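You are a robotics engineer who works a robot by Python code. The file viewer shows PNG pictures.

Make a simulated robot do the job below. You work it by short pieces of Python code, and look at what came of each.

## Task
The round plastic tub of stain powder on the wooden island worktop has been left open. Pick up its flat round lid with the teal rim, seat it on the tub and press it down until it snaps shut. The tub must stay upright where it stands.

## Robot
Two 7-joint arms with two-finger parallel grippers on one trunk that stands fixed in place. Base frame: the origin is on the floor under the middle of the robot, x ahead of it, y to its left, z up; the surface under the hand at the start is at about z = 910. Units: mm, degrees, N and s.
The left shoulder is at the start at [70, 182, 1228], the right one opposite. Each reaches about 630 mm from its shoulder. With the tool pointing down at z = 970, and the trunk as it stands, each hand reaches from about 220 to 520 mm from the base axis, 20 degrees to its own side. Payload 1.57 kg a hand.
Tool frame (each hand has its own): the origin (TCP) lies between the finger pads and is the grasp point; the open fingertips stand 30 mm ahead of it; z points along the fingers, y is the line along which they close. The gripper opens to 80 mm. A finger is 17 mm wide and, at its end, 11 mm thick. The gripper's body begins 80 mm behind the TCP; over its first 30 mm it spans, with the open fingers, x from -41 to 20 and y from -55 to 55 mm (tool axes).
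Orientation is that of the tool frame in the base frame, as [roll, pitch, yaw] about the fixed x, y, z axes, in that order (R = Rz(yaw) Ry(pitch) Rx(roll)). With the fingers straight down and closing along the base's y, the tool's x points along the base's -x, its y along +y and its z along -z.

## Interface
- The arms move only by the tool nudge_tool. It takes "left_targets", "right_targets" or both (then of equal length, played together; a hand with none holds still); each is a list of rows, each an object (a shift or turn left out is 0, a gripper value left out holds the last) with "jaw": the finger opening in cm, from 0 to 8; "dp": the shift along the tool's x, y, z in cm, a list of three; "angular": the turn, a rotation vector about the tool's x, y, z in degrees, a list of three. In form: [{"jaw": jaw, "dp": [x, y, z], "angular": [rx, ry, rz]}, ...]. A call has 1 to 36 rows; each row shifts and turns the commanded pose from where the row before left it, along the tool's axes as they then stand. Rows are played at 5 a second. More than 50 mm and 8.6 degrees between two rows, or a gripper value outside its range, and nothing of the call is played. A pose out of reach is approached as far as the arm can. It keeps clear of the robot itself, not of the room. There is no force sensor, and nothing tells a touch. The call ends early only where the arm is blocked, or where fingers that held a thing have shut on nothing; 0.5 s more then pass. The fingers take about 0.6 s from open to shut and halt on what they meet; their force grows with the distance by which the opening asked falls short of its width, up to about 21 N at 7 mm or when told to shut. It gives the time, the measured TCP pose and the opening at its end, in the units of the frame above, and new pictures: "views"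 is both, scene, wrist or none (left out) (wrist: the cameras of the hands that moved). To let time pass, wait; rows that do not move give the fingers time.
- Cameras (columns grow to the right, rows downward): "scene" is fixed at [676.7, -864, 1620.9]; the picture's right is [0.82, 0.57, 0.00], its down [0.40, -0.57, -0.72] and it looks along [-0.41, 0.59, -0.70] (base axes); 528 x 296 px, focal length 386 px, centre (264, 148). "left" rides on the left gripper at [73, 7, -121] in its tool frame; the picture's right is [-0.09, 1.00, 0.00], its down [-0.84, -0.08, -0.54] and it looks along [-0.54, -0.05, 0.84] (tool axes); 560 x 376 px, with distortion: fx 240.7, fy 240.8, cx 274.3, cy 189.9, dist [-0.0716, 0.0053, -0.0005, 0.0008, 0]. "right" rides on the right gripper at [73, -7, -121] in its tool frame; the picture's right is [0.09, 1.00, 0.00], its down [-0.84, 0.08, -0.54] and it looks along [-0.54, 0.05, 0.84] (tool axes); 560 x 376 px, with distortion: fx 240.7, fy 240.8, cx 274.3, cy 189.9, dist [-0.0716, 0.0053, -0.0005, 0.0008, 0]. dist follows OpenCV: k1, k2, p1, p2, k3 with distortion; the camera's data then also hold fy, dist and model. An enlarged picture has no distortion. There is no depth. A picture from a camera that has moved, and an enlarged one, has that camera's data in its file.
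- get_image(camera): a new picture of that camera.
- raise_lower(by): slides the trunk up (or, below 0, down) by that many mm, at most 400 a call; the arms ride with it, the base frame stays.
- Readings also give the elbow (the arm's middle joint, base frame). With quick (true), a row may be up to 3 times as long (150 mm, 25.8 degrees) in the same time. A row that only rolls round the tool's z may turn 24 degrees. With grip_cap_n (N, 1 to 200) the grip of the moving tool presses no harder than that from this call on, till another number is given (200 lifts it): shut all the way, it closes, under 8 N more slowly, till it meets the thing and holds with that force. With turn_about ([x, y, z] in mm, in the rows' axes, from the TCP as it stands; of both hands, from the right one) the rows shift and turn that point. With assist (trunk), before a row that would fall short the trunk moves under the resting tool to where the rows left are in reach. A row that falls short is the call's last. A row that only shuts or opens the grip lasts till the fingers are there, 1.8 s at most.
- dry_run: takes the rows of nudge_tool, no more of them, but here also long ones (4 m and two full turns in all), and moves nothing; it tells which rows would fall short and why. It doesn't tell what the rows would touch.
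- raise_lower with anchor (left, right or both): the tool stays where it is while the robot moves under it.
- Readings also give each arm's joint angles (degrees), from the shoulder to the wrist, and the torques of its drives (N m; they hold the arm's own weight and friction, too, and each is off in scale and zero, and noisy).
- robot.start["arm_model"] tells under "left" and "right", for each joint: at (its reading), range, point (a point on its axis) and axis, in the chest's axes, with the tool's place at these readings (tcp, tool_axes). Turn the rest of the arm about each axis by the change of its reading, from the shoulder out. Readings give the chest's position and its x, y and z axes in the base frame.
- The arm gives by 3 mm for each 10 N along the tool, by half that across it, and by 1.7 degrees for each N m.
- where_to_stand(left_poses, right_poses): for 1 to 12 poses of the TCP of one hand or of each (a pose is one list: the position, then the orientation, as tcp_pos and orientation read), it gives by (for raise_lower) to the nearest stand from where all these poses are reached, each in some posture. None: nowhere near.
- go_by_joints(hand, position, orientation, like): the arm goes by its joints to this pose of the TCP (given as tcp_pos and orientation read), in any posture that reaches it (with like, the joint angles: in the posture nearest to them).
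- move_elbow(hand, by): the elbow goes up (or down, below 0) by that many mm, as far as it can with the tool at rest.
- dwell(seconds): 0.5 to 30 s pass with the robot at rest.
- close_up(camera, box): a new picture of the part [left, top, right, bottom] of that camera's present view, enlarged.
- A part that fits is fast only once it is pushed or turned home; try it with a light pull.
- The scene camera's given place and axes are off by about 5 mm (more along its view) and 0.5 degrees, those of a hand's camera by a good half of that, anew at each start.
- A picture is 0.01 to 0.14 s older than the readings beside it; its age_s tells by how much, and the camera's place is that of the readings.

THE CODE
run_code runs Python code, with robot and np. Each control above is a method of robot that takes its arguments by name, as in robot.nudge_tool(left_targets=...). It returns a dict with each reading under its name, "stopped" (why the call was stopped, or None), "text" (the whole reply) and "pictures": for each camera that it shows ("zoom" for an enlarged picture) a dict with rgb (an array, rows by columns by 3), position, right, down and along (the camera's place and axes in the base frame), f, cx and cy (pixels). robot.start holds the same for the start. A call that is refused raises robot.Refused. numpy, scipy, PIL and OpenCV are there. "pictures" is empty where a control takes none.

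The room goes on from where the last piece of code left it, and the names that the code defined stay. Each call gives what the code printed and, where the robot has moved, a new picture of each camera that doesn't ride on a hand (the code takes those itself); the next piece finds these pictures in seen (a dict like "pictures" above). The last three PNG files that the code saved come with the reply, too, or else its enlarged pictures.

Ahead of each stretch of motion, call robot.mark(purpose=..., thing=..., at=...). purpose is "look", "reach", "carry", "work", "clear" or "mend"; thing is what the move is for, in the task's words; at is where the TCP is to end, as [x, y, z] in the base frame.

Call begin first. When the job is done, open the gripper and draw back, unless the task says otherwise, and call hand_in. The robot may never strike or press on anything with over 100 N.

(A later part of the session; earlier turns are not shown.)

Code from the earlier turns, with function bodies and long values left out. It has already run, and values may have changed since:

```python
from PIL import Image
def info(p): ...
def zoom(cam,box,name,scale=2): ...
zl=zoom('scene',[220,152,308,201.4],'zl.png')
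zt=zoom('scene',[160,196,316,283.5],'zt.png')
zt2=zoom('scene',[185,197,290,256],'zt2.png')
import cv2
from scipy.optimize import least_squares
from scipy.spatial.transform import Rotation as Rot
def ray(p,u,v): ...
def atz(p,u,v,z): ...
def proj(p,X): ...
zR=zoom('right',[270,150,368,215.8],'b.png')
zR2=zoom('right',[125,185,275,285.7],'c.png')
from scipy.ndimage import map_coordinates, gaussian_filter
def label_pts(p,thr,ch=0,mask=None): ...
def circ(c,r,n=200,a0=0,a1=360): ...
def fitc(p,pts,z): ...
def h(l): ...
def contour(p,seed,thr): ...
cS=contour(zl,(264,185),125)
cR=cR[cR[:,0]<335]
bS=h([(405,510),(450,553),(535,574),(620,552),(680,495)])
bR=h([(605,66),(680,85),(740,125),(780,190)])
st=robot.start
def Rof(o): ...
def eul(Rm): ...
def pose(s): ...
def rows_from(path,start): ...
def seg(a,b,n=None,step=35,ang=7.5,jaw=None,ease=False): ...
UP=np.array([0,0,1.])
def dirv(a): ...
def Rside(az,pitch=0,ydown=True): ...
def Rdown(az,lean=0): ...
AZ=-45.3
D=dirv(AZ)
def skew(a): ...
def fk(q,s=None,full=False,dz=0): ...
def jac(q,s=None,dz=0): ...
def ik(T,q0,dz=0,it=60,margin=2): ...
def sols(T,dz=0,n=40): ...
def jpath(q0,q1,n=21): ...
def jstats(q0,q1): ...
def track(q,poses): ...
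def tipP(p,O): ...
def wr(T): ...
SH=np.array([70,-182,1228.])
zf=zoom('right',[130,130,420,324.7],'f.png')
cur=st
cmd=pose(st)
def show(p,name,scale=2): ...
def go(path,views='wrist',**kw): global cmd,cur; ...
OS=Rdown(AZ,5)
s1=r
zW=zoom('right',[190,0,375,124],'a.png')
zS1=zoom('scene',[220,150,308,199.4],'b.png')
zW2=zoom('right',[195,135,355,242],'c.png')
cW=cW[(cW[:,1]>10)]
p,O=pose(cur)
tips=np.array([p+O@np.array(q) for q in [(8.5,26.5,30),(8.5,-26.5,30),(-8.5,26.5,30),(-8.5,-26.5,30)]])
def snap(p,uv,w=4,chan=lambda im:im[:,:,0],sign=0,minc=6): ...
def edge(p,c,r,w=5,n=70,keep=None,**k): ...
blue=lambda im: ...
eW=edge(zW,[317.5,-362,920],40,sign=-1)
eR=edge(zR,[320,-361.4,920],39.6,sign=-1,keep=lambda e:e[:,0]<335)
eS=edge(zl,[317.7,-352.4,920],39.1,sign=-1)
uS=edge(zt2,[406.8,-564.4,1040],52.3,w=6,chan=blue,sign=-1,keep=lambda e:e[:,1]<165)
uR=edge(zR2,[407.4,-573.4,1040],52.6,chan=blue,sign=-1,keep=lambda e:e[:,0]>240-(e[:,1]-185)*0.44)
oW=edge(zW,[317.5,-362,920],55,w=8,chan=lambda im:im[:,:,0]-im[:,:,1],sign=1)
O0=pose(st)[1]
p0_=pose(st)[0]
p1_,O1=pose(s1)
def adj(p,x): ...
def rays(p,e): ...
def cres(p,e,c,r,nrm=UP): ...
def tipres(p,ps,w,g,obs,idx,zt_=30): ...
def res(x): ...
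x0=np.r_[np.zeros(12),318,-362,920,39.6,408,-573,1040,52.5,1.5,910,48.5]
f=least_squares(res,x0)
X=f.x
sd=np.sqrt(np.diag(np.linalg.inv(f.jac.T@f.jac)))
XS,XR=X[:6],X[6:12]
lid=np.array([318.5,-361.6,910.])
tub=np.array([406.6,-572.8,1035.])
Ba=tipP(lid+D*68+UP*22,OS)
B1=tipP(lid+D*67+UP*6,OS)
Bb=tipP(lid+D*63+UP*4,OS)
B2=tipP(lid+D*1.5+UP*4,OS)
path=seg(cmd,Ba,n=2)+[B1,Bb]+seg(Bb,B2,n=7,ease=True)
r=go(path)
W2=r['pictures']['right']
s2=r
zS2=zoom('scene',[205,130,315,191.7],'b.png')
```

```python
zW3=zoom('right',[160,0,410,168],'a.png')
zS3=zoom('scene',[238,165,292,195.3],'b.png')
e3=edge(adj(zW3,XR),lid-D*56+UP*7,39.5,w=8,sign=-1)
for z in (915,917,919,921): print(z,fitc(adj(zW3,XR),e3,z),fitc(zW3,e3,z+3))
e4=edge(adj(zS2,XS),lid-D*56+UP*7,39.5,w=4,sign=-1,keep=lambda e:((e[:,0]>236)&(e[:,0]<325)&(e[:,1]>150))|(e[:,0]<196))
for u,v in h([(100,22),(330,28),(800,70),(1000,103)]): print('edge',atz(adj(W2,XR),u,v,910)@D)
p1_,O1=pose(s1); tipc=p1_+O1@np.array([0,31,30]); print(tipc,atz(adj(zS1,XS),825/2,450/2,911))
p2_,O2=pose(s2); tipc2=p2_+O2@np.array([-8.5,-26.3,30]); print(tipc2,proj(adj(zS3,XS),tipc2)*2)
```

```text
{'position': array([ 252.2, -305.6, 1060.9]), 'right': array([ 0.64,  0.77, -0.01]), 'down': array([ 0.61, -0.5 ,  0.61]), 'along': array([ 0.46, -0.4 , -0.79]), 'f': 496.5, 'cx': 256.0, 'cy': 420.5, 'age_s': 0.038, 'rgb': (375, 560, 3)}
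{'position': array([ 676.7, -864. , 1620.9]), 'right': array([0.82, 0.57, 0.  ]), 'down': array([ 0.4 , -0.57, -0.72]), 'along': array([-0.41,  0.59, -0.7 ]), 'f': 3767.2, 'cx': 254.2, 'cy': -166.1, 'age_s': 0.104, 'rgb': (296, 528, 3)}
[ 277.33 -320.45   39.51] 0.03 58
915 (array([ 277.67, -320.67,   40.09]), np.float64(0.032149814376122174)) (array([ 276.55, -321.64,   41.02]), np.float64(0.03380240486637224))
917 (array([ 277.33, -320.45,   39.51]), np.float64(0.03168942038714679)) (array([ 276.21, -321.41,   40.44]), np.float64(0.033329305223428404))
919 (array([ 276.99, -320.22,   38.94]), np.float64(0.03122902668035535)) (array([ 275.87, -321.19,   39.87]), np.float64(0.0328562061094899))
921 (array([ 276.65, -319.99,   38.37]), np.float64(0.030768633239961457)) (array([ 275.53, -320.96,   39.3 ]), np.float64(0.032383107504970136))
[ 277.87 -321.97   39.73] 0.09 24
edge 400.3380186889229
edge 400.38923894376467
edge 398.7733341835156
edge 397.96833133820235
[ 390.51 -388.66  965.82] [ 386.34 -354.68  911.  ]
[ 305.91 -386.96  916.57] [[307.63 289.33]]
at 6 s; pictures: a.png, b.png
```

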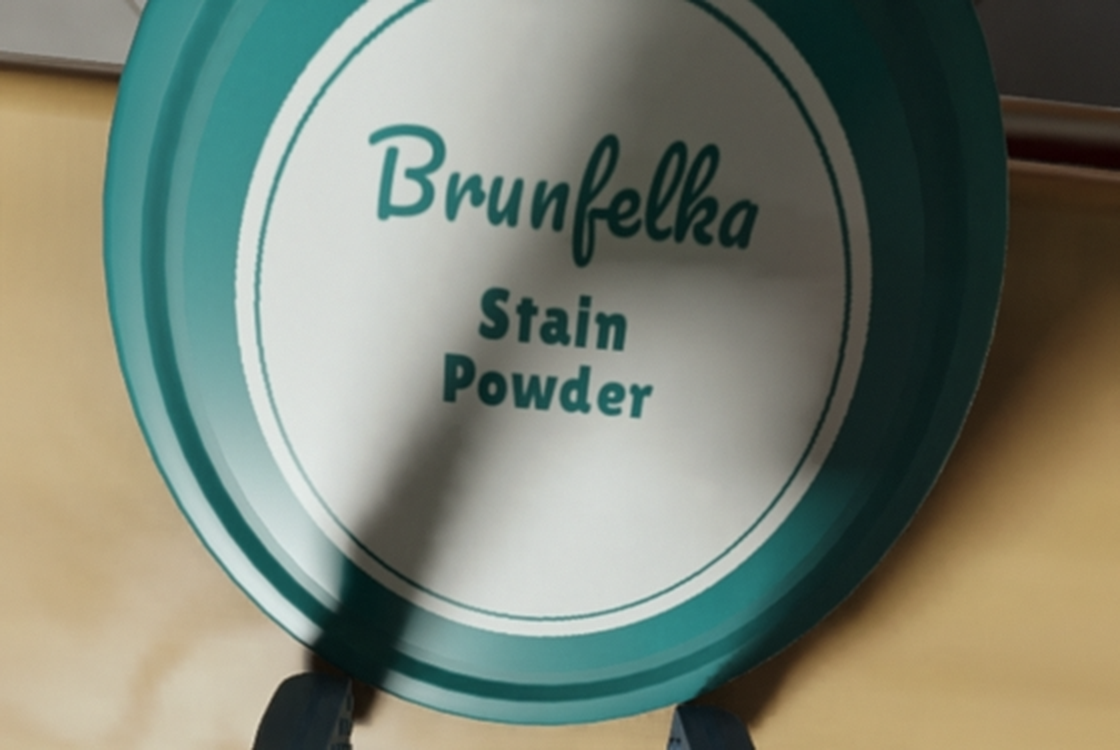

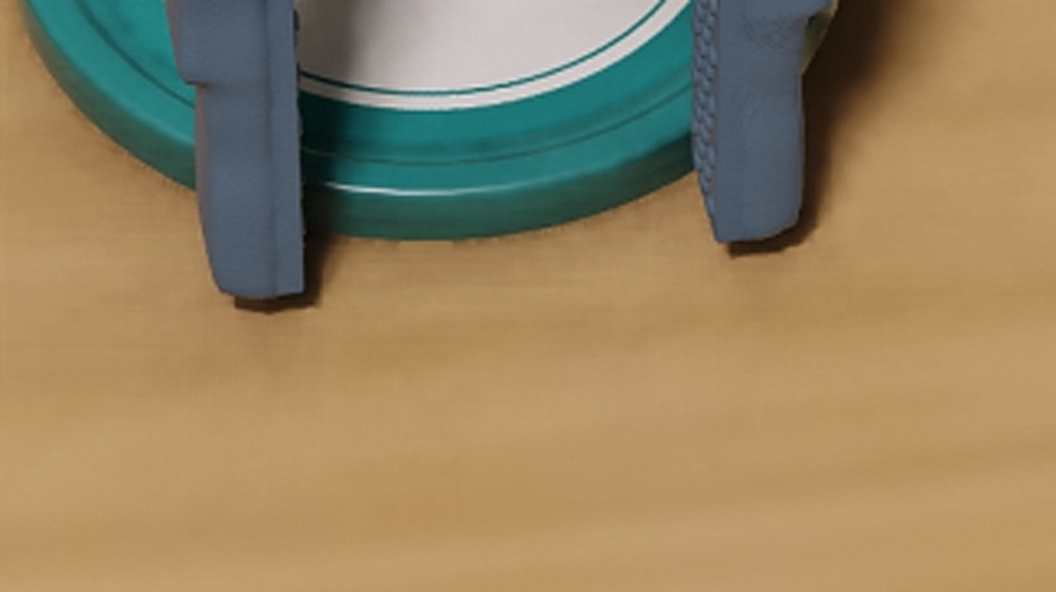

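```python
from scipy.interpolate import PchipInterpolator, CubicSpline
l2=np.array([277.4,-320.6,910.]); AG=-22; dG=dirv(AG)
def Rz(a): return Rot.from_euler('z',a,degrees=True).as_matrix()
def resample(fn,step=32,ang=8.0,jaw=None,N=400):
    ts=np.linspace(0,1,N); P=[fn(t) for t in ts]
    c=np.r_[0,np.cumsum([max(np.linalg.norm(b[0]-a[0])/step,np.degrees(Rot.from_matrix(a[1].T@b[1]).magnitude())/ang) for a,b in zip(P,P[1:])])]
    n=int(np.ceil(c[-1])); return [(*fn(np.interp(c[-1]*i/n,c,ts)),jaw) for i in range(1,n+1)]
def curve(ts,keys):
    sp=PchipInterpolator(ts,np.array(keys,float))
    def fn(t):
        k=sp(t); return tipP(k[:3],Rside(k[3],k[4])@Rz(k[5]))
    return fn
roll0=Rot.from_matrix(Rside(AZ,85).T@OS).as_rotvec(degrees=True); print(roll0)
tip0=cmd[0]+30*cmd[1][:,2]
keys=[[*tip0,AZ,85,roll0[2]],
      [*(tip0+D*5+UP*22),AZ,85,roll0[2]*0.97],
      [*(l2+D*30+UP*48),-10,76,roll0[2]*0.62],
      [*(l2+UP*54),10,60,roll0[2]*0.3],
      [*(l2-dirv(15)*35+UP*54),15,42,roll0[2]*0.08],
      [*(l2-dG*78+UP*36),-2,20,0],
      [*(l2-dG*76+UP*5.5),AG,0,0]]
fn=curve([0,.05,.3,.52,.68,.84,1],keys)
path=resample(fn,step=25,jaw=3.6)
path[0]=(path[0][0],path[0][1],None)
for p,O,j in path:
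    c=np.array([p+O@np.array([a,b,30]) for a in(-9,9) for b in(-32,32)]); i=c[:,2].argmin()
    print(p.round(),'low',c[i,2].round(),'r',np.hypot(*(c[:,:2]-l2[:2]).T).min().round(),'wrist',np.linalg.norm(wr((p,O))-SH).round())
G1=tipP(l2-dG*42+UP*5.5,Rside(AG)); G2=(G1[0]+UP*155+dirv(-62)*100,Rside(AG))
T0=(tub-dG*73+UP*40,Rside(AG,5)); T1=(tub-dG*73+UP*22,Rside(AG,10)); P=(tub-D*18+UP*35,Rside(-48,55))
print(len(path),robot.dry_run(right_targets=rows_from(path+[G1,G2,T0,T1,P],cmd))['text'])
```

```text
[ 0. -0. 90.]
[ 321. -364.  967.] low 936.0 r 62.0 wrist 297.0
[ 319. -362.  974.] low 943.0 r 55.0 wrist 290.0
[ 316. -359.  977.] low 946.0 r 48.0 wrist 282.0
[ 312. -356.  980.] low 948.0 r 40.0 wrist 274.0
[ 309. -354.  982.] low 949.0 r 32.0 wrist 266.0
[ 305. -351.  983.] low 950.0 r 25.0 wrist 258.0
[ 301. -348.  984.] low 951.0 r 18.0 wrist 250.0
[ 297. -345.  985.] low 951.0 r 11.0 wrist 242.0
[ 293. -342.  987.] low 952.0 r 5.0 wrist 235.0
[ 289. -339.  988.] low 952.0 r 5.0 wrist 227.0
[ 286. -336.  989.] low 952.0 r 9.0 wrist 219.0
[ 282. -332.  990.] low 952.0 r 14.0 wrist 211.0
[ 278. -329.  990.] low 951.0 r 18.0 wrist 204.0
[ 274. -326.  991.] low 951.0 r 22.0 wrist 198.0
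[ 269. -324.  991.] low 949.0 r 25.0 wrist 193.0
[ 262. -323.  990.] low 948.0 r 29.0 wrist 191.0
[ 254. -325.  989.] low 946.0 r 21.0 wrist 193.0
[ 245. -329.  988.] low 944.0 r 11.0 wrist 198.0
[ 234. -333.  986.] low 941.0 r 2.0 wrist 208.0
[ 220. -335.  984.] low 939.0 r 16.0 wrist 221.0
[ 202. -323.  977.] low 933.0 r 32.0 wrist 223.0
[ 187. -306.  969.] low 926.0 r 49.0 wrist 225.0
[ 178. -293.  960.] low 919.0 r 62.0 wrist 235.0
[ 176. -289.  950.] low 911.0 r 67.0 wrist 254.0
[ 176. -286.  940.] low 903.0 r 71.0 wrist 275.0
[ 177. -283.  928.] low 893.0 r 74.0 wrist 299.0
[ 179. -281.  916.] low 884.0 r 77.0 wrist 325.0
27 right hand would fall short: row 32 (row 32: joint 3, 5 at its end (1 is at the shoulder); short by 7.0 mm and 6.0 degrees; another posture of the arm reaches the last pose; with assist the robot looks for a place from which the rows are in reach)
at 6 s; pictures: scene
```

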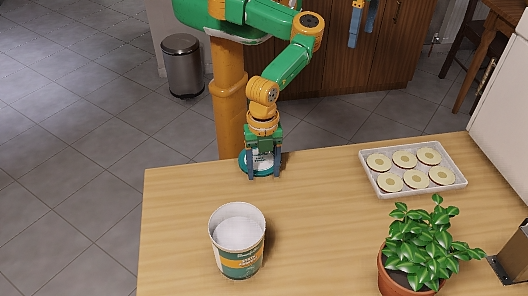

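```python
keys=[[*tip0,AZ,85,90],
      [*(tip0+D*5+UP*22),AZ,85,87],
      [*(l2+D*30+UP*50),-14,75,64],
      [*(l2+UP*60),8,59,38],
      [*(l2-dirv(12)*40+UP*60),13,42,17],
      [*(l2-dG*84+UP*44),-3,21,4],
      [*(l2-dG*76+UP*5.5),AG,0,0]]
fn=curve([0,.05,.3,.52,.68,.84,1],keys)
path=resample(fn,step=25,ang=8.4,jaw=3.6)
path[0]=(path[0][0],path[0][1],None)
cl=[]
for t in np.linspace(.06,1,200):
    p,O=fn(t); c=np.array([p+O@np.array([a,b,z]) for a in(-9,9) for b in(-32,-18,18,32) for z in (30,10,-10)])
    dl=np.hypot(np.maximum(0,np.hypot(*(c[:,:2]-l2[:2]).T)-55.3),np.maximum(0,c[:,2]-919.5)).min()
    dt=np.hypot(np.maximum(0,400-c@D),np.maximum(0,c[:,2]-910)).min(); cl.append((dl,dt,np.linalg.norm(wr((p,O))-SH)))
print(np.min(cl,0),len(path))
t=robot.dry_run(right_targets=rows_from(path+[G1,G2,T0,T1],cmd))['text']; print(t)
if 'every row' in t and np.min(cl,0)[0]>14:
    robot.mark(purpose='reach',thing='lid',at=G1[0].tolist())
    r=go(path); W3=r['pictures']['right']; s3=r; show(W3,'w.png')
    zS4=zoom('scene',[170,110,310,188.5],'b.png')
```

```text
[ 17.49  26.81 184.86] 24
every row is in reach
stopped None pos [ 176.4 -279.7  917.5] err [-2.72  1.19  2.  ] rot err [ 0.02 -0.22 -0.2 ] w 35.7
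q [141.3, 138.4, 124.2, 91.8, 78.9, 98.3, -129.8] tau [-1.9, -2.5, -0.14, 1.55, -0.65, 0.44, 0.04] elbow [-28.5, -311.6, 1083.9] chest [2.3, -2.3, 1227.8]
{'position': array([ 676.7, -864. , 1620.9]), 'right': array([0.82, 0.57, 0.  ]), 'down': array([ 0.4 , -0.57, -0.72]), 'along': array([-0.41,  0.59, -0.7 ]), 'f': 1454.1, 'cx': 354.5, 'cy': 143.3, 'age_s': 0.081, 'rgb': (296, 528, 3)}
at 11 s; pictures: scene, w.png, b.png
```

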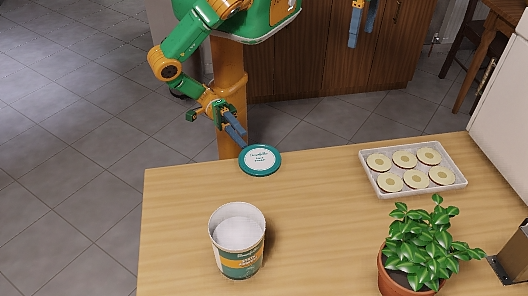

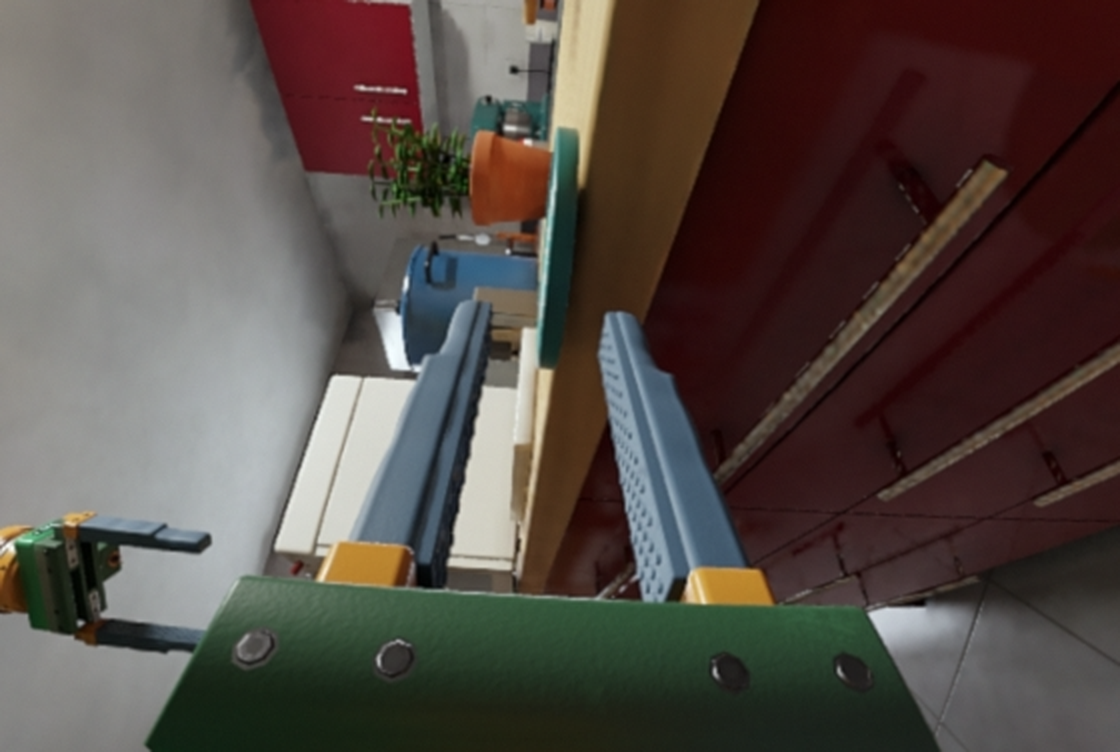

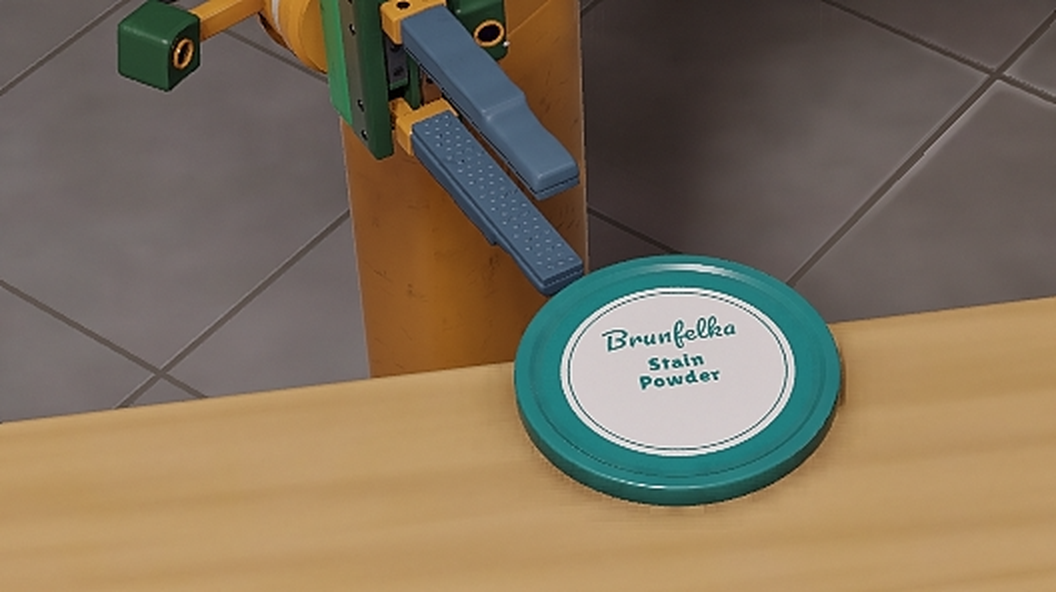

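```python
zW4=zoom('right',[170,55,380,196],'a.png')
zW5=zoom('right',[225,125,325,192],'c.png')
q=adj(zW5,XR); im=cv2.resize(zW5['rgb'],None,fx=2,fy=2,interpolation=cv2.INTER_CUBIC)
def dots(im,p,X,col,s=2):
    for u,v in proj(p,X)*s:
        if np.isfinite(u) and abs(u)<5000 and abs(v)<5000: cv2.circle(im,(int(u),int(v)),1,col,-1)
dots(im,q,circ(l2,55.2,100),(255,0,0)); dots(im,q,circ(l2+UP*9,55.2,100),(255,255,0))
p,O=pose(cur); dots(im,q,[p+O@np.array([a,b,30]) for a in(-8.5,8.5) for b in(-19.1,19.1)],(0,255,0))
Image.fromarray(im).save('c.png')
e5=edge(adj(zS4,XS),l2+UP*7,39.5,w=3,sign=-1)
print(proj(adj(zS4,XS),[p+O@np.array([a,b,30]) for a in(-8.5,8.5) for b in(-19.1,19.1)])*2)
```

```text
{'position': array([  35.9, -301. ,  924.4]), 'right': array([-0.03, -0.09, -1.  ]), 'down': array([-0.19,  0.98, -0.08]), 'along': array([ 0.98,  0.18, -0.05]), 'f': 618.1, 'cx': 278.5, 'cy': 359.4, 'age_s': 0.048, 'rgb': (375, 560, 3)}
{'position': array([  35.9, -301. ,  924.4]), 'right': array([-0.03, -0.09, -1.  ]), 'down': array([-0.19,  0.98, -0.08]), 'along': array([ 0.98,  0.18, -0.05]), 'f': 1336.9, 'cx': 276.4, 'cy': 363.4, 'age_s': 0.048, 'rgb': (375, 560, 3)}
[ 277.6  -321.65   39.65] 0.12 70
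[[578.12 183.07]
 [582.03 261.39]
 [536.34 200.96]
 [541.35 279.32]]
at 11 s; pictures: a.png, c.png
```

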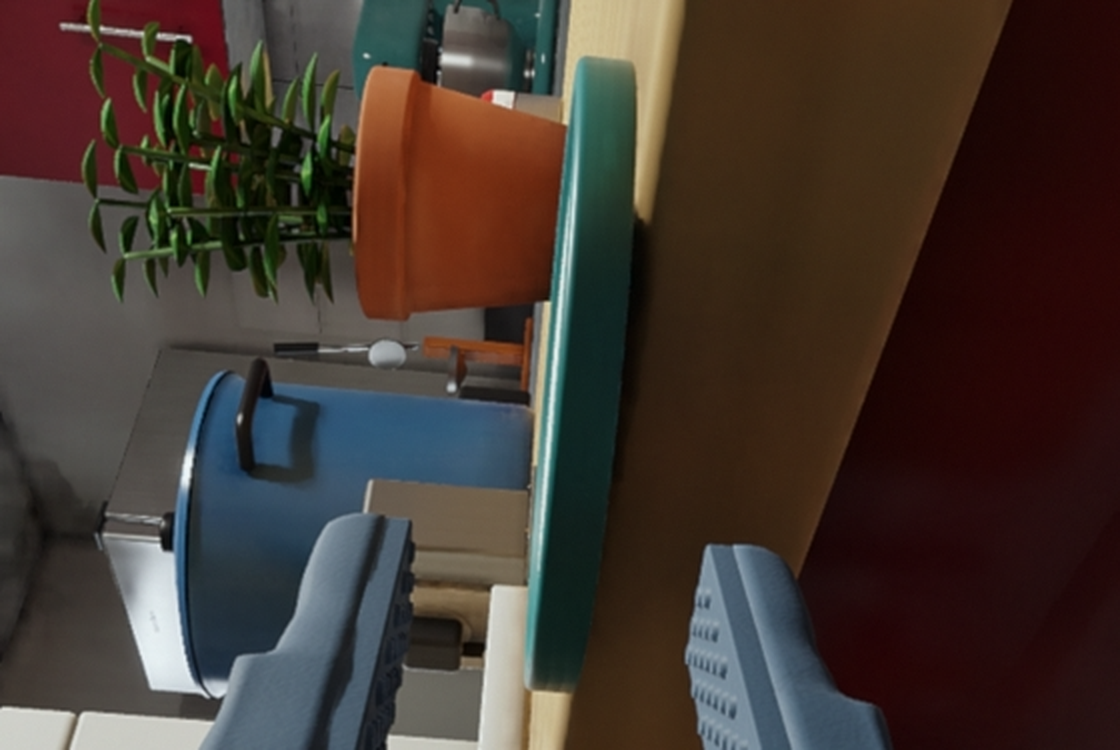

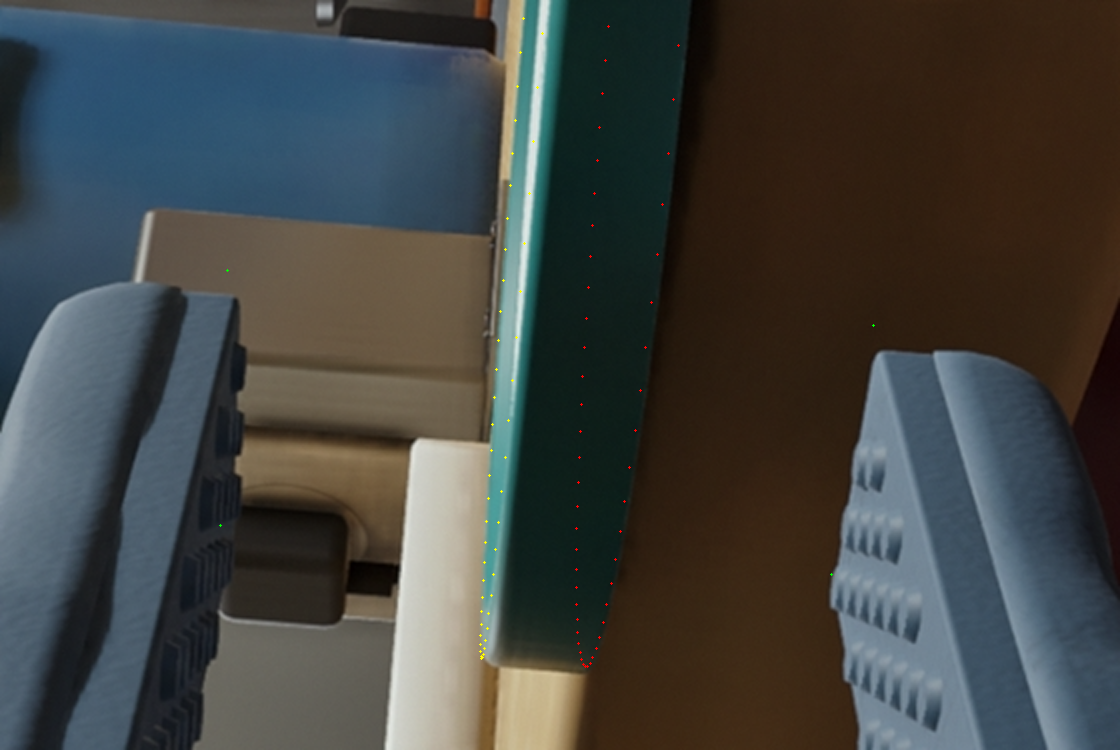

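```python
cmd=pose(cur)
l2=np.array([277.4,-320.9,910.])
G1=tipP(l2-dG*42+UP*5.0,Rside(AG))
path=seg(cmd,G1,n=4,ease=True)+[(G1[0],G1[1],0.0)]
robot.mark(purpose='reach',thing='lid',at=G1[0].tolist())
r=go(path); s4=r
zW6=zoom('right',[190,85,370,206],'a.png')
zS5=zoom('scene',[205,120,315,181.7],'b.png')
```

```text
stopped None pos [ 211.  -294.5  914.7] err [ 0.36 -0.57 -0.3 ] rot err [ 0.17  0.15 -0.1 ] w 8.8
q [147.6, 133.8, 122.9, 94.4, 85.4, 95.1, -130.6] tau [-0.4, -2.14, 0.52, 1.55, -0.69, 0.44, 0.04] elbow [-7.8, -327.6, 1080.1] chest [2.1, -2.4, 1227.7]
{'position': array([  71.2, -316.3,  923.7]), 'right': array([-0.04, -0.08, -1.  ]), 'down': array([-0.19,  0.98, -0.07]), 'along': array([ 0.98,  0.18, -0.05]), 'f': 730.2, 'cx': 262.2, 'cy': 325.8, 'age_s': 0.036, 'rgb': (375, 560, 3)}
{'position': array([ 676.7, -864. , 1620.9]), 'right': array([0.82, 0.57, 0.  ]), 'down': array([ 0.4 , -0.57, -0.72]), 'along': array([-0.41,  0.59, -0.7 ]), 'f': 1850.0, 'cx': 283.2, 'cy': 134.3, 'age_s': 0.103, 'rgb': (296, 528, 3)}
at 13 s; pictures: scene, a.png, b.png
```

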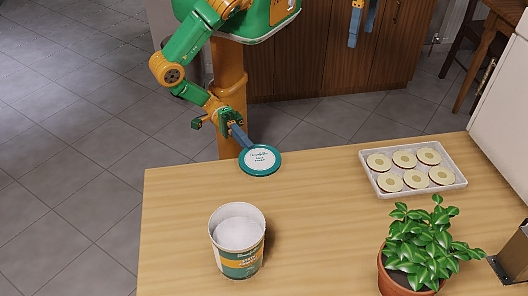

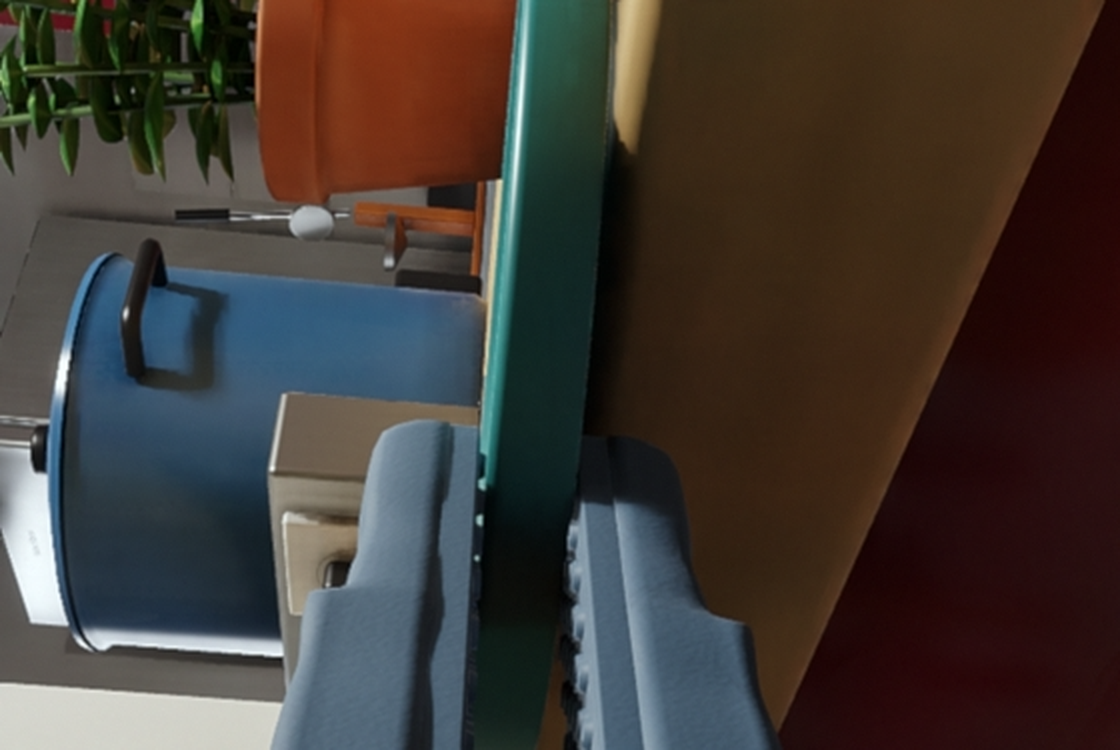

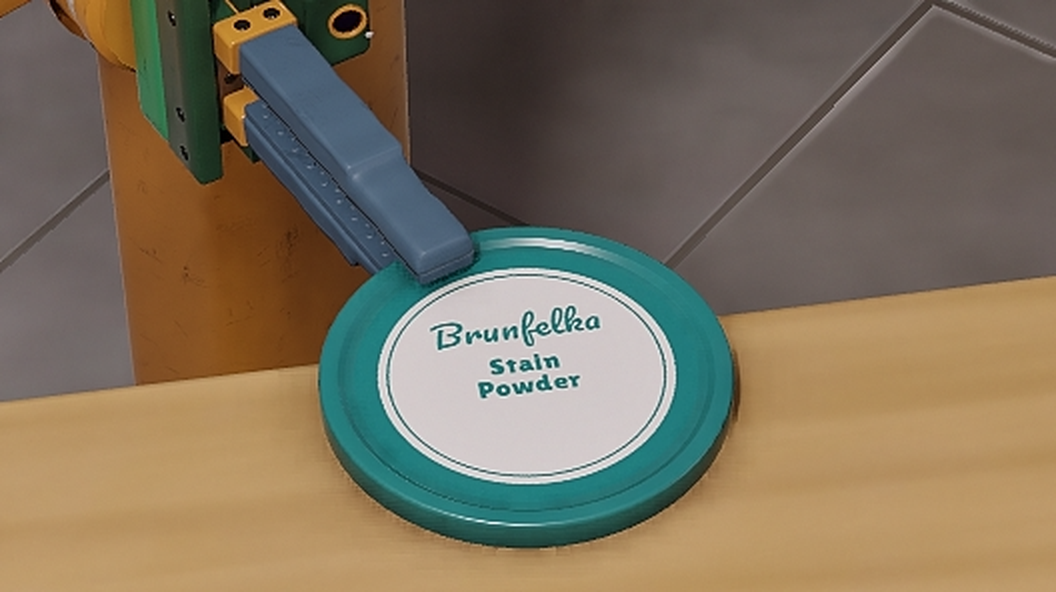

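```python
cmd=pose(cur)
e6=edge(adj(zS5,XS),l2+UP*7,39.5,w=3,sign=-1)
LT=cmd[1].T@(l2-cmd[0]); print('lid bottom centre in tool',LT)
def lidP(c,O): return (np.array(c,float)-O@LT,O)
def carry(azT,hov=28):
    dT=dirv(azT); end=tub+dT*5+UP*hov
    keys=np.array([[*l2,AG,0],[*(l2+UP*35+dirv(-90)*4),AG,0],[*(l2+UP*120+dirv(-75)*70),AG,1],[*(l2*0.35+end*0.65+UP*0),AG*.4+azT*.6,6],[*end,azT,11]])
    keys[3,2]=1074
    sp=PchipInterpolator([0,.12,.42,.72,1],keys)
    return resample(lambda t:lidP(sp(t)[:3],Rside(*sp(t)[3:])),step=26)
for azT in (-5,-15,-22,-35,-48):
    dT=dirv(azT); pa=carry(azT)
    T1=lidP(tub+dT*5+UP*5,Rside(azT,11)); T2=(T1[0]-T1[1][:,2]*35,T1[1])
    for nm,pp in [('a',[tipP(tub-dT*60+UP*50,Rside(azT,30)),tipP(tub+UP*25,Rside(-45,55))]),
                  ('b',[tipP(tub-dT*60+UP*50,Rside(azT,30)@Rz(30)),tipP(tub+UP*25,Rside(-45,55)@Rz(90))]),
                  ('c',[tipP(tub-dT*60+UP*50,Rside(azT,30)@Rz(-30)),tipP(tub+UP*25,Rside(-45,55)@Rz(-90))])]:
        print(azT,nm,len(pa),robot.dry_run(right_targets=rows_from(pa+[T1,T2]+pp,cmd))['text'][:150])
```

```text
[ 277.47 -321.41   39.76] 0.16 70
lid bottom centre in tool [-0.51  4.45 71.47]
-5 a 16 every row is in reach
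-5 b 16 every row is in reach
-5 c 16 every row is in reach
-15 a 15 every row is in reach
-15 b 15 every row is in reach
-15 c 15 every row is in reach
-22 a 15 every row is in reach
-22 b 15 every row is in reach
-22 c 15 every row is in reach
-35 a 15 every row is in reach
-35 b 15 right hand would fall short: row 19 (row 19: joint 3, 5 at its end (1 is at the shoulder); short by 9.0 mm and 8.0 degrees; another posture of the arm
-35 c 15 every row is in reach
-48 a 15 right hand would fall short: row 15, 18, 19 (row 15: joint 1, 5 at its end (1 is at the shoulder); short by 24.0 mm and 3.0 degrees; another posture o
-48 b 15 right hand would fall short: row 15, 18, 19 (row 15: joint 1, 5 at its end (1 is at the shoulder); short by 24.0 mm and 3.0 degrees; another posture o
-48 c 15 right hand would fall short: row 15, 18, 19 (row 15: joint 1, 5 at its end (1 is at the shoulder); short by 24.0 mm and 3.0 degrees; another posture o
at 13 s; pictures: scene
```

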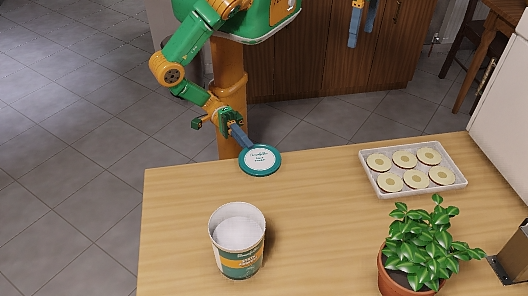

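```python
AT_=-22; dT=dirv(AT_); path=carry(AT_,26)
for p,O,_ in path:
    c=p+O@LT; print(c.round(),np.hypot(*(c-tub)[:2]).round())
robot.mark(purpose='carry',thing='lid',at=lidP(tub+dT*4+UP*5,Rside(AT_,11))[0].tolist())
r=go(path); s5=r; show(r['pictures']['right'],'w.png')
zW7=zoom('right',[170,15,440,196],'a.png')
zS6=zoom('scene',[165,178,305,256.5],'b.png')
```

```text
[ 277. -323.  935.] 281.0
[ 278. -329.  960.] 275.0
[ 281. -342.  981.] 263.0
[ 285. -357. 1001.] 247.0
[ 291. -374. 1018.] 230.0
[ 297. -393. 1033.] 210.0
[ 308. -411. 1046.] 189.0
[ 322. -429. 1056.] 167.0
[ 336. -447. 1065.] 144.0
[ 351. -466. 1071.] 120.0
[ 365. -487. 1074.] 96.0
[ 378. -508. 1074.] 71.0
[ 390. -530. 1072.] 46.0
[ 401. -553. 1069.] 21.0
[ 411. -575. 1061.] 5.0
stopped None pos [ 349.3 -545.9 1079.8] err [2.52 3.29 0.79] rot err [-0.58 -0.09  0.  ] w 8.7
q [145.9, 58.5, 125.6, 95.7, 125.4, 69.3, -72.6] tau [2.45, -6.11, 0.79, -2.45, 0.2, 0.52, 0.03] elbow [139.3, -376.3, 1304.0] chest [2.7, -3.8, 1229.1]
{'position': array([ 212.3, -570.6, 1111.5]), 'right': array([-0.21, -0.03, -0.98]), 'down': array([-0.2 ,  0.98,  0.02]), 'along': array([ 0.96,  0.19, -0.21]), 'f': 463.1, 'cx': 214.1, 'cy': 363.0, 'age_s': 0.047, 'rgb': (375, 560, 3)}
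{'position': array([ 676.7, -864. , 1620.9]), 'right': array([0.82, 0.57, 0.  ]), 'down': array([ 0.4 , -0.57, -0.72]), 'along': array([-0.41,  0.59, -0.7 ]), 'f': 1454.1, 'cx': 373.4, 'cy': -113.1, 'age_s': 0.047, 'rgb': (296, 528, 3)}
at 17 s; pictures: scene, w.png, a.png, b.png
```

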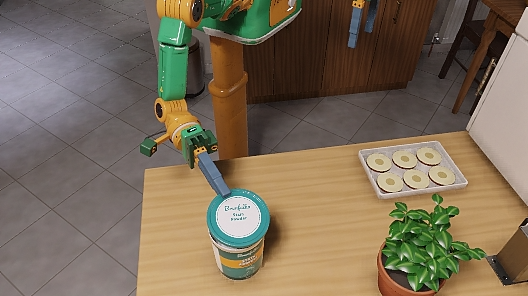

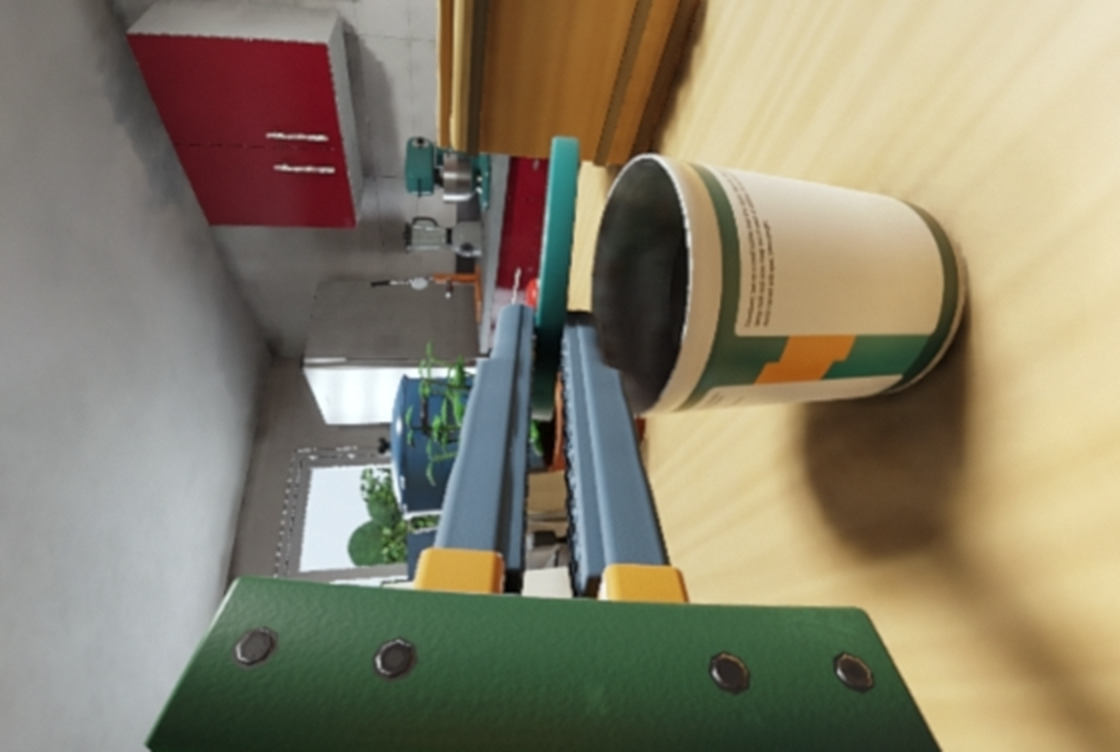

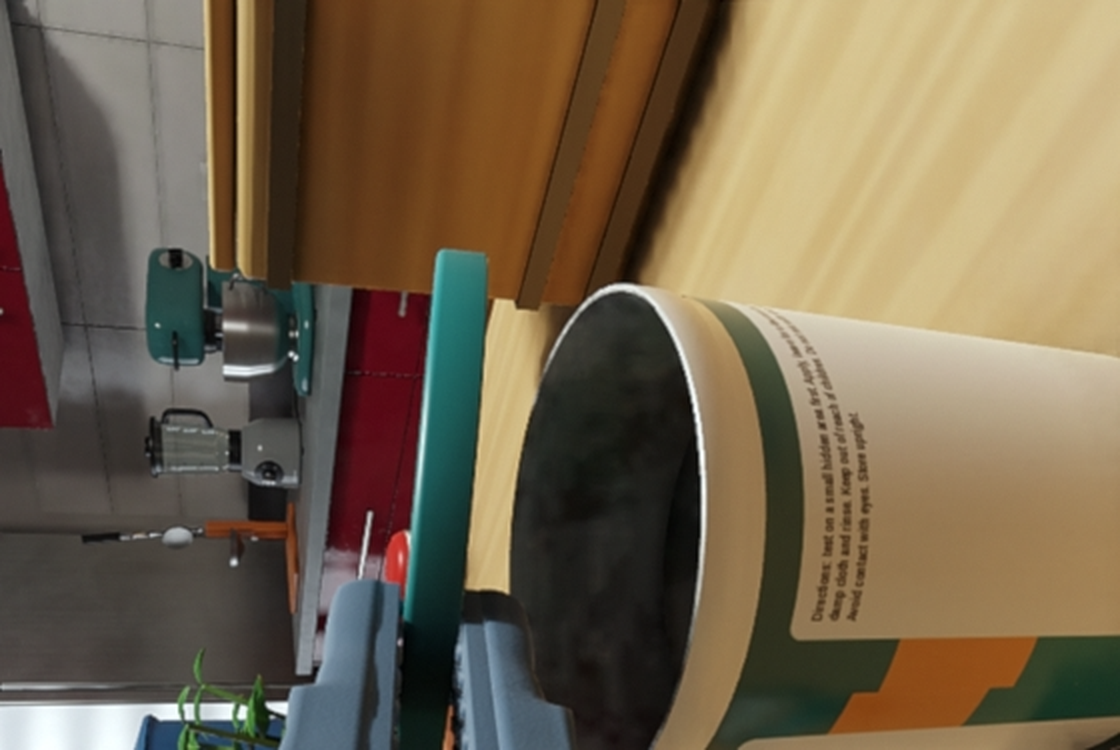

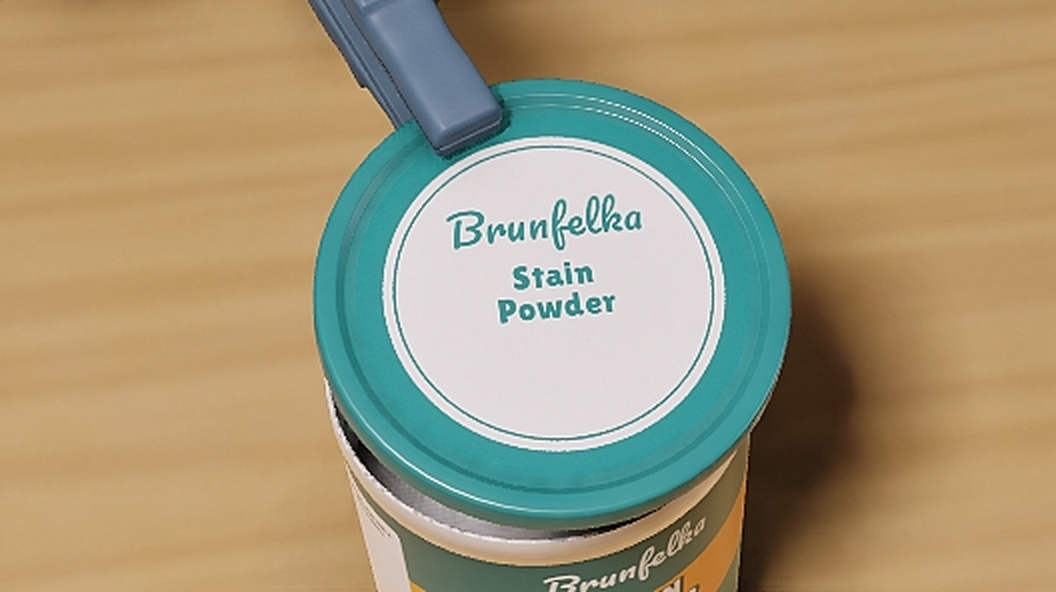

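```python
g=robot.get_image(camera='right'); print({k:v for k,v in g.items() if k.startswith('right') or k=='time'})
zW8=zoom('right',[180,60,410,214.5],'a.png')
p,O=pose(g) if 'right_tcp_pos' in g else pose(cur)
def lidcirc(c,nrm,r,n=100):
    a=np.cross(nrm,[1,0,0]); a/=np.linalg.norm(a); b=np.cross(nrm,a); t=np.linspace(0,2*np.pi,n)
    return c+r*(np.cos(t)[:,None]*a+np.sin(t)[:,None]*b)
c=p+O@LT; nrm=-O[:,1]; print(c,nrm)
im=cv2.resize(zW8['rgb'],None,fx=2,fy=2,interpolation=cv2.INTER_CUBIC); q=adj(zW8,XR)
dots(im,q,circ(tub,52.45,100),(255,0,0)); dots(im,q,lidcirc(c,nrm,55.2),(255,255,0)); dots(im,q,lidcirc(c+nrm*9,nrm,55.2),(255,0,255))
Image.fromarray(im).save('a.png')
im=cv2.resize(zS6['rgb'],None,fx=2,fy=2,interpolation=cv2.INTER_CUBIC); q=adj(zS6,XS)
dots(im,q,circ(tub,52.45,100),(255,0,0)); dots(im,q,lidcirc(c,nrm,55.2),(255,255,0)); dots(im,q,lidcirc(c+nrm*7,nrm,39.6),(255,0,255))
Image.fromarray(im).save('b.png')
```

```text
{}
{'position': array([ 212.3, -570.6, 1111.5]), 'right': array([-0.21, -0.03, -0.98]), 'down': array([-0.2 ,  0.98,  0.02]), 'along': array([ 0.96,  0.19, -0.21]), 'f': 561.7, 'cx': 228.4, 'cy': 316.6, 'age_s': 0.047, 'rgb': (375, 560, 3)}
[ 413.78 -571.57 1062.15] [ 0.18 -0.06  0.98]
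at 17 s; pictures: a.png, b.png
```

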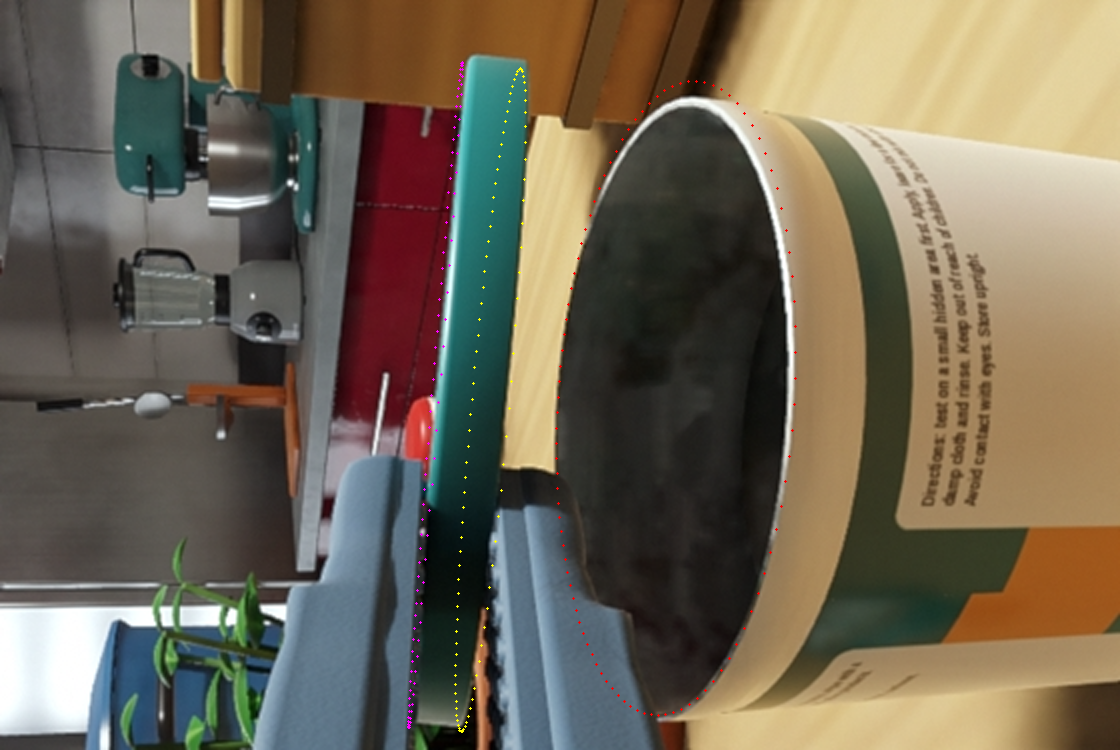

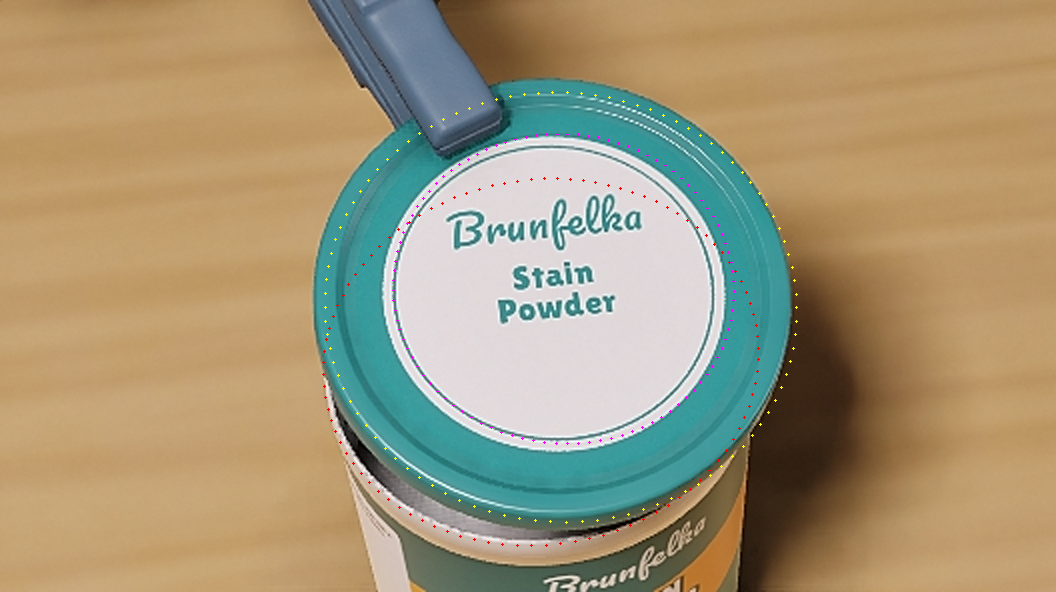

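```python
q=adj(zW8,XR); gray=lambda im:im.mean(2)
uv=proj(q,circ(tub+[0,1.8,0],51.7,90))
ee=snap(zW8,uv,5,chan=blue,sign=-1,minc=4); near=ee[(ee[:,0]>365)&(ee[:,1]<270)|(ee[:,1]<100)&(ee[:,0]<345)]
ee=snap(zW8,uv,5,chan=gray,sign=1,minc=8); far=ee[(ee[:,0]<295)&(ee[:,1]>135)&(ee[:,1]<230)]
uW=np.r_[near,far,[[(660)/2,721/2],[700/2,702/2]]]
eS6=snap(zS6,proj(adj(zS6,XS),lidcirc(c+nrm*7+[-.9,-2.3,0],nrm,39.7,70)),4,sign=-1)
oS=snap(zl,proj(adj(zl,XS),circ(lid+UP*8,55.2,70)),4,chan=lambda im:im[:,:,0]-im[:,:,1],sign=1); oS=oS[oS[:,1]<140]
print('lid outer/label',fitc(adj(zl,XS),oS,918),fitc(adj(zl,XS),eS,917),fitc(adj(zW,XR),oW,918),fitc(adj(zW,XR),eW,917))
def res2(x):
    lc=x[:3]; n=nrm+np.r_[x[3:5],0]; n/=np.linalg.norm(n); t=x[5:8]; rt,rl=x[8:10]; xs=XS+x[10:16]; xr=XR+x[16:22]
    w=adj(zW8,xr); o=[x[10:16]/[2,2,4,.15,.15,.2],x[16:22]/[1,1,1.5,.15,.15,.15],(lc-c)/1.5,x[3:5]/.02,[(rl-39.6)/.3]]
    o.append(cres(w,uW,t,rt)/.5/np.sqrt(len(uW))*3); o.append(cres(adj(zt2,xs),uS,t,rt)/.25/np.sqrt(len(uS))*3)
    o.append(cres(adj(zS6,xs),eS6,lc+n*7,rl,n)/.25/np.sqrt(len(eS6))*3)
    b=proj(w,lidcirc(lc,n,rl*1.392,720))*2
    o.append([(b[:,1].min()-59)/2,(b[:,1].max()-726)/2])
    for v,u in [(150,529),(300,519),(440,503)]:
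        o.append([(b[np.abs(b[:,1]-v)<6,0].max()-u)/1.5])
    return np.concatenate(o)
f=least_squares(res2,np.r_[c,0,0,tub,52.2,39.6,np.zeros(12)],diff_step=None); x=f.x
print(x,f.cost); off=x[:3]-x[5:8]; side=np.cross(UP,dT)
print('lid-tub',off,'along',off@dT,'side',off@side,'normal',nrm+np.r_[x[3:5],0],x[3:5]*57)
im=cv2.resize(zW8['rgb'],None,fx=2,fy=2,interpolation=cv2.INTER_CUBIC); q=adj(zW8,XR+x[16:22])
dots(im,q,circ(x[5:8],x[8],100),(255,0,0)); dots(im,q,lidcirc(x[:3],nrm+np.r_[x[3:5],0],x[9]*1.392),(255,255,0))
for u,v in uW*2: cv2.circle(im,(int(u),int(v)),1,(0,255,0),-1)
Image.fromarray(im).save('a.png')
zz=zoom('right',[300,62,360,102],'c.png')
```

```text
lid outer/label (array([ 318.61, -362.04,   54.97]), np.float64(0.07278881177140956)) (array([ 318.63, -361.66,   39.6 ]), np.float64(0.08891719410220884)) (array([ 318.24, -361.72,   54.94]), np.float64(0.05453760166283779)) (array([ 318.46, -361.68,   39.6 ]), np.float64(0.03052473733645376))
[ 413.38 -572.26 1061.73    0.01   -0.02  407.43 -570.94 1034.54   52.24   39.72    0.2    -0.      1.11    0.04    0.09   -0.11   -0.27    0.21
    0.35   -0.02    0.19   -0.03] 5.280222435291932
lid-tub [ 5.96 -1.32 27.19] along 6.016418103755836 side 1.0098049371269464 normal [ 0.19 -0.08  0.98] [ 0.63 -0.86]
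{'position': array([ 212.3, -570.6, 1111.5]), 'right': array([-0.21, -0.03, -0.98]), 'down': array([-0.2 ,  0.98,  0.02]), 'along': array([ 0.96,  0.19, -0.21]), 'f': 2107.8, 'cx': -219.9, 'cy': 1152.7, 'age_s': 0.047, 'rgb': (375, 560, 3)}
at 17 s; pictures: a.png, c.png
```

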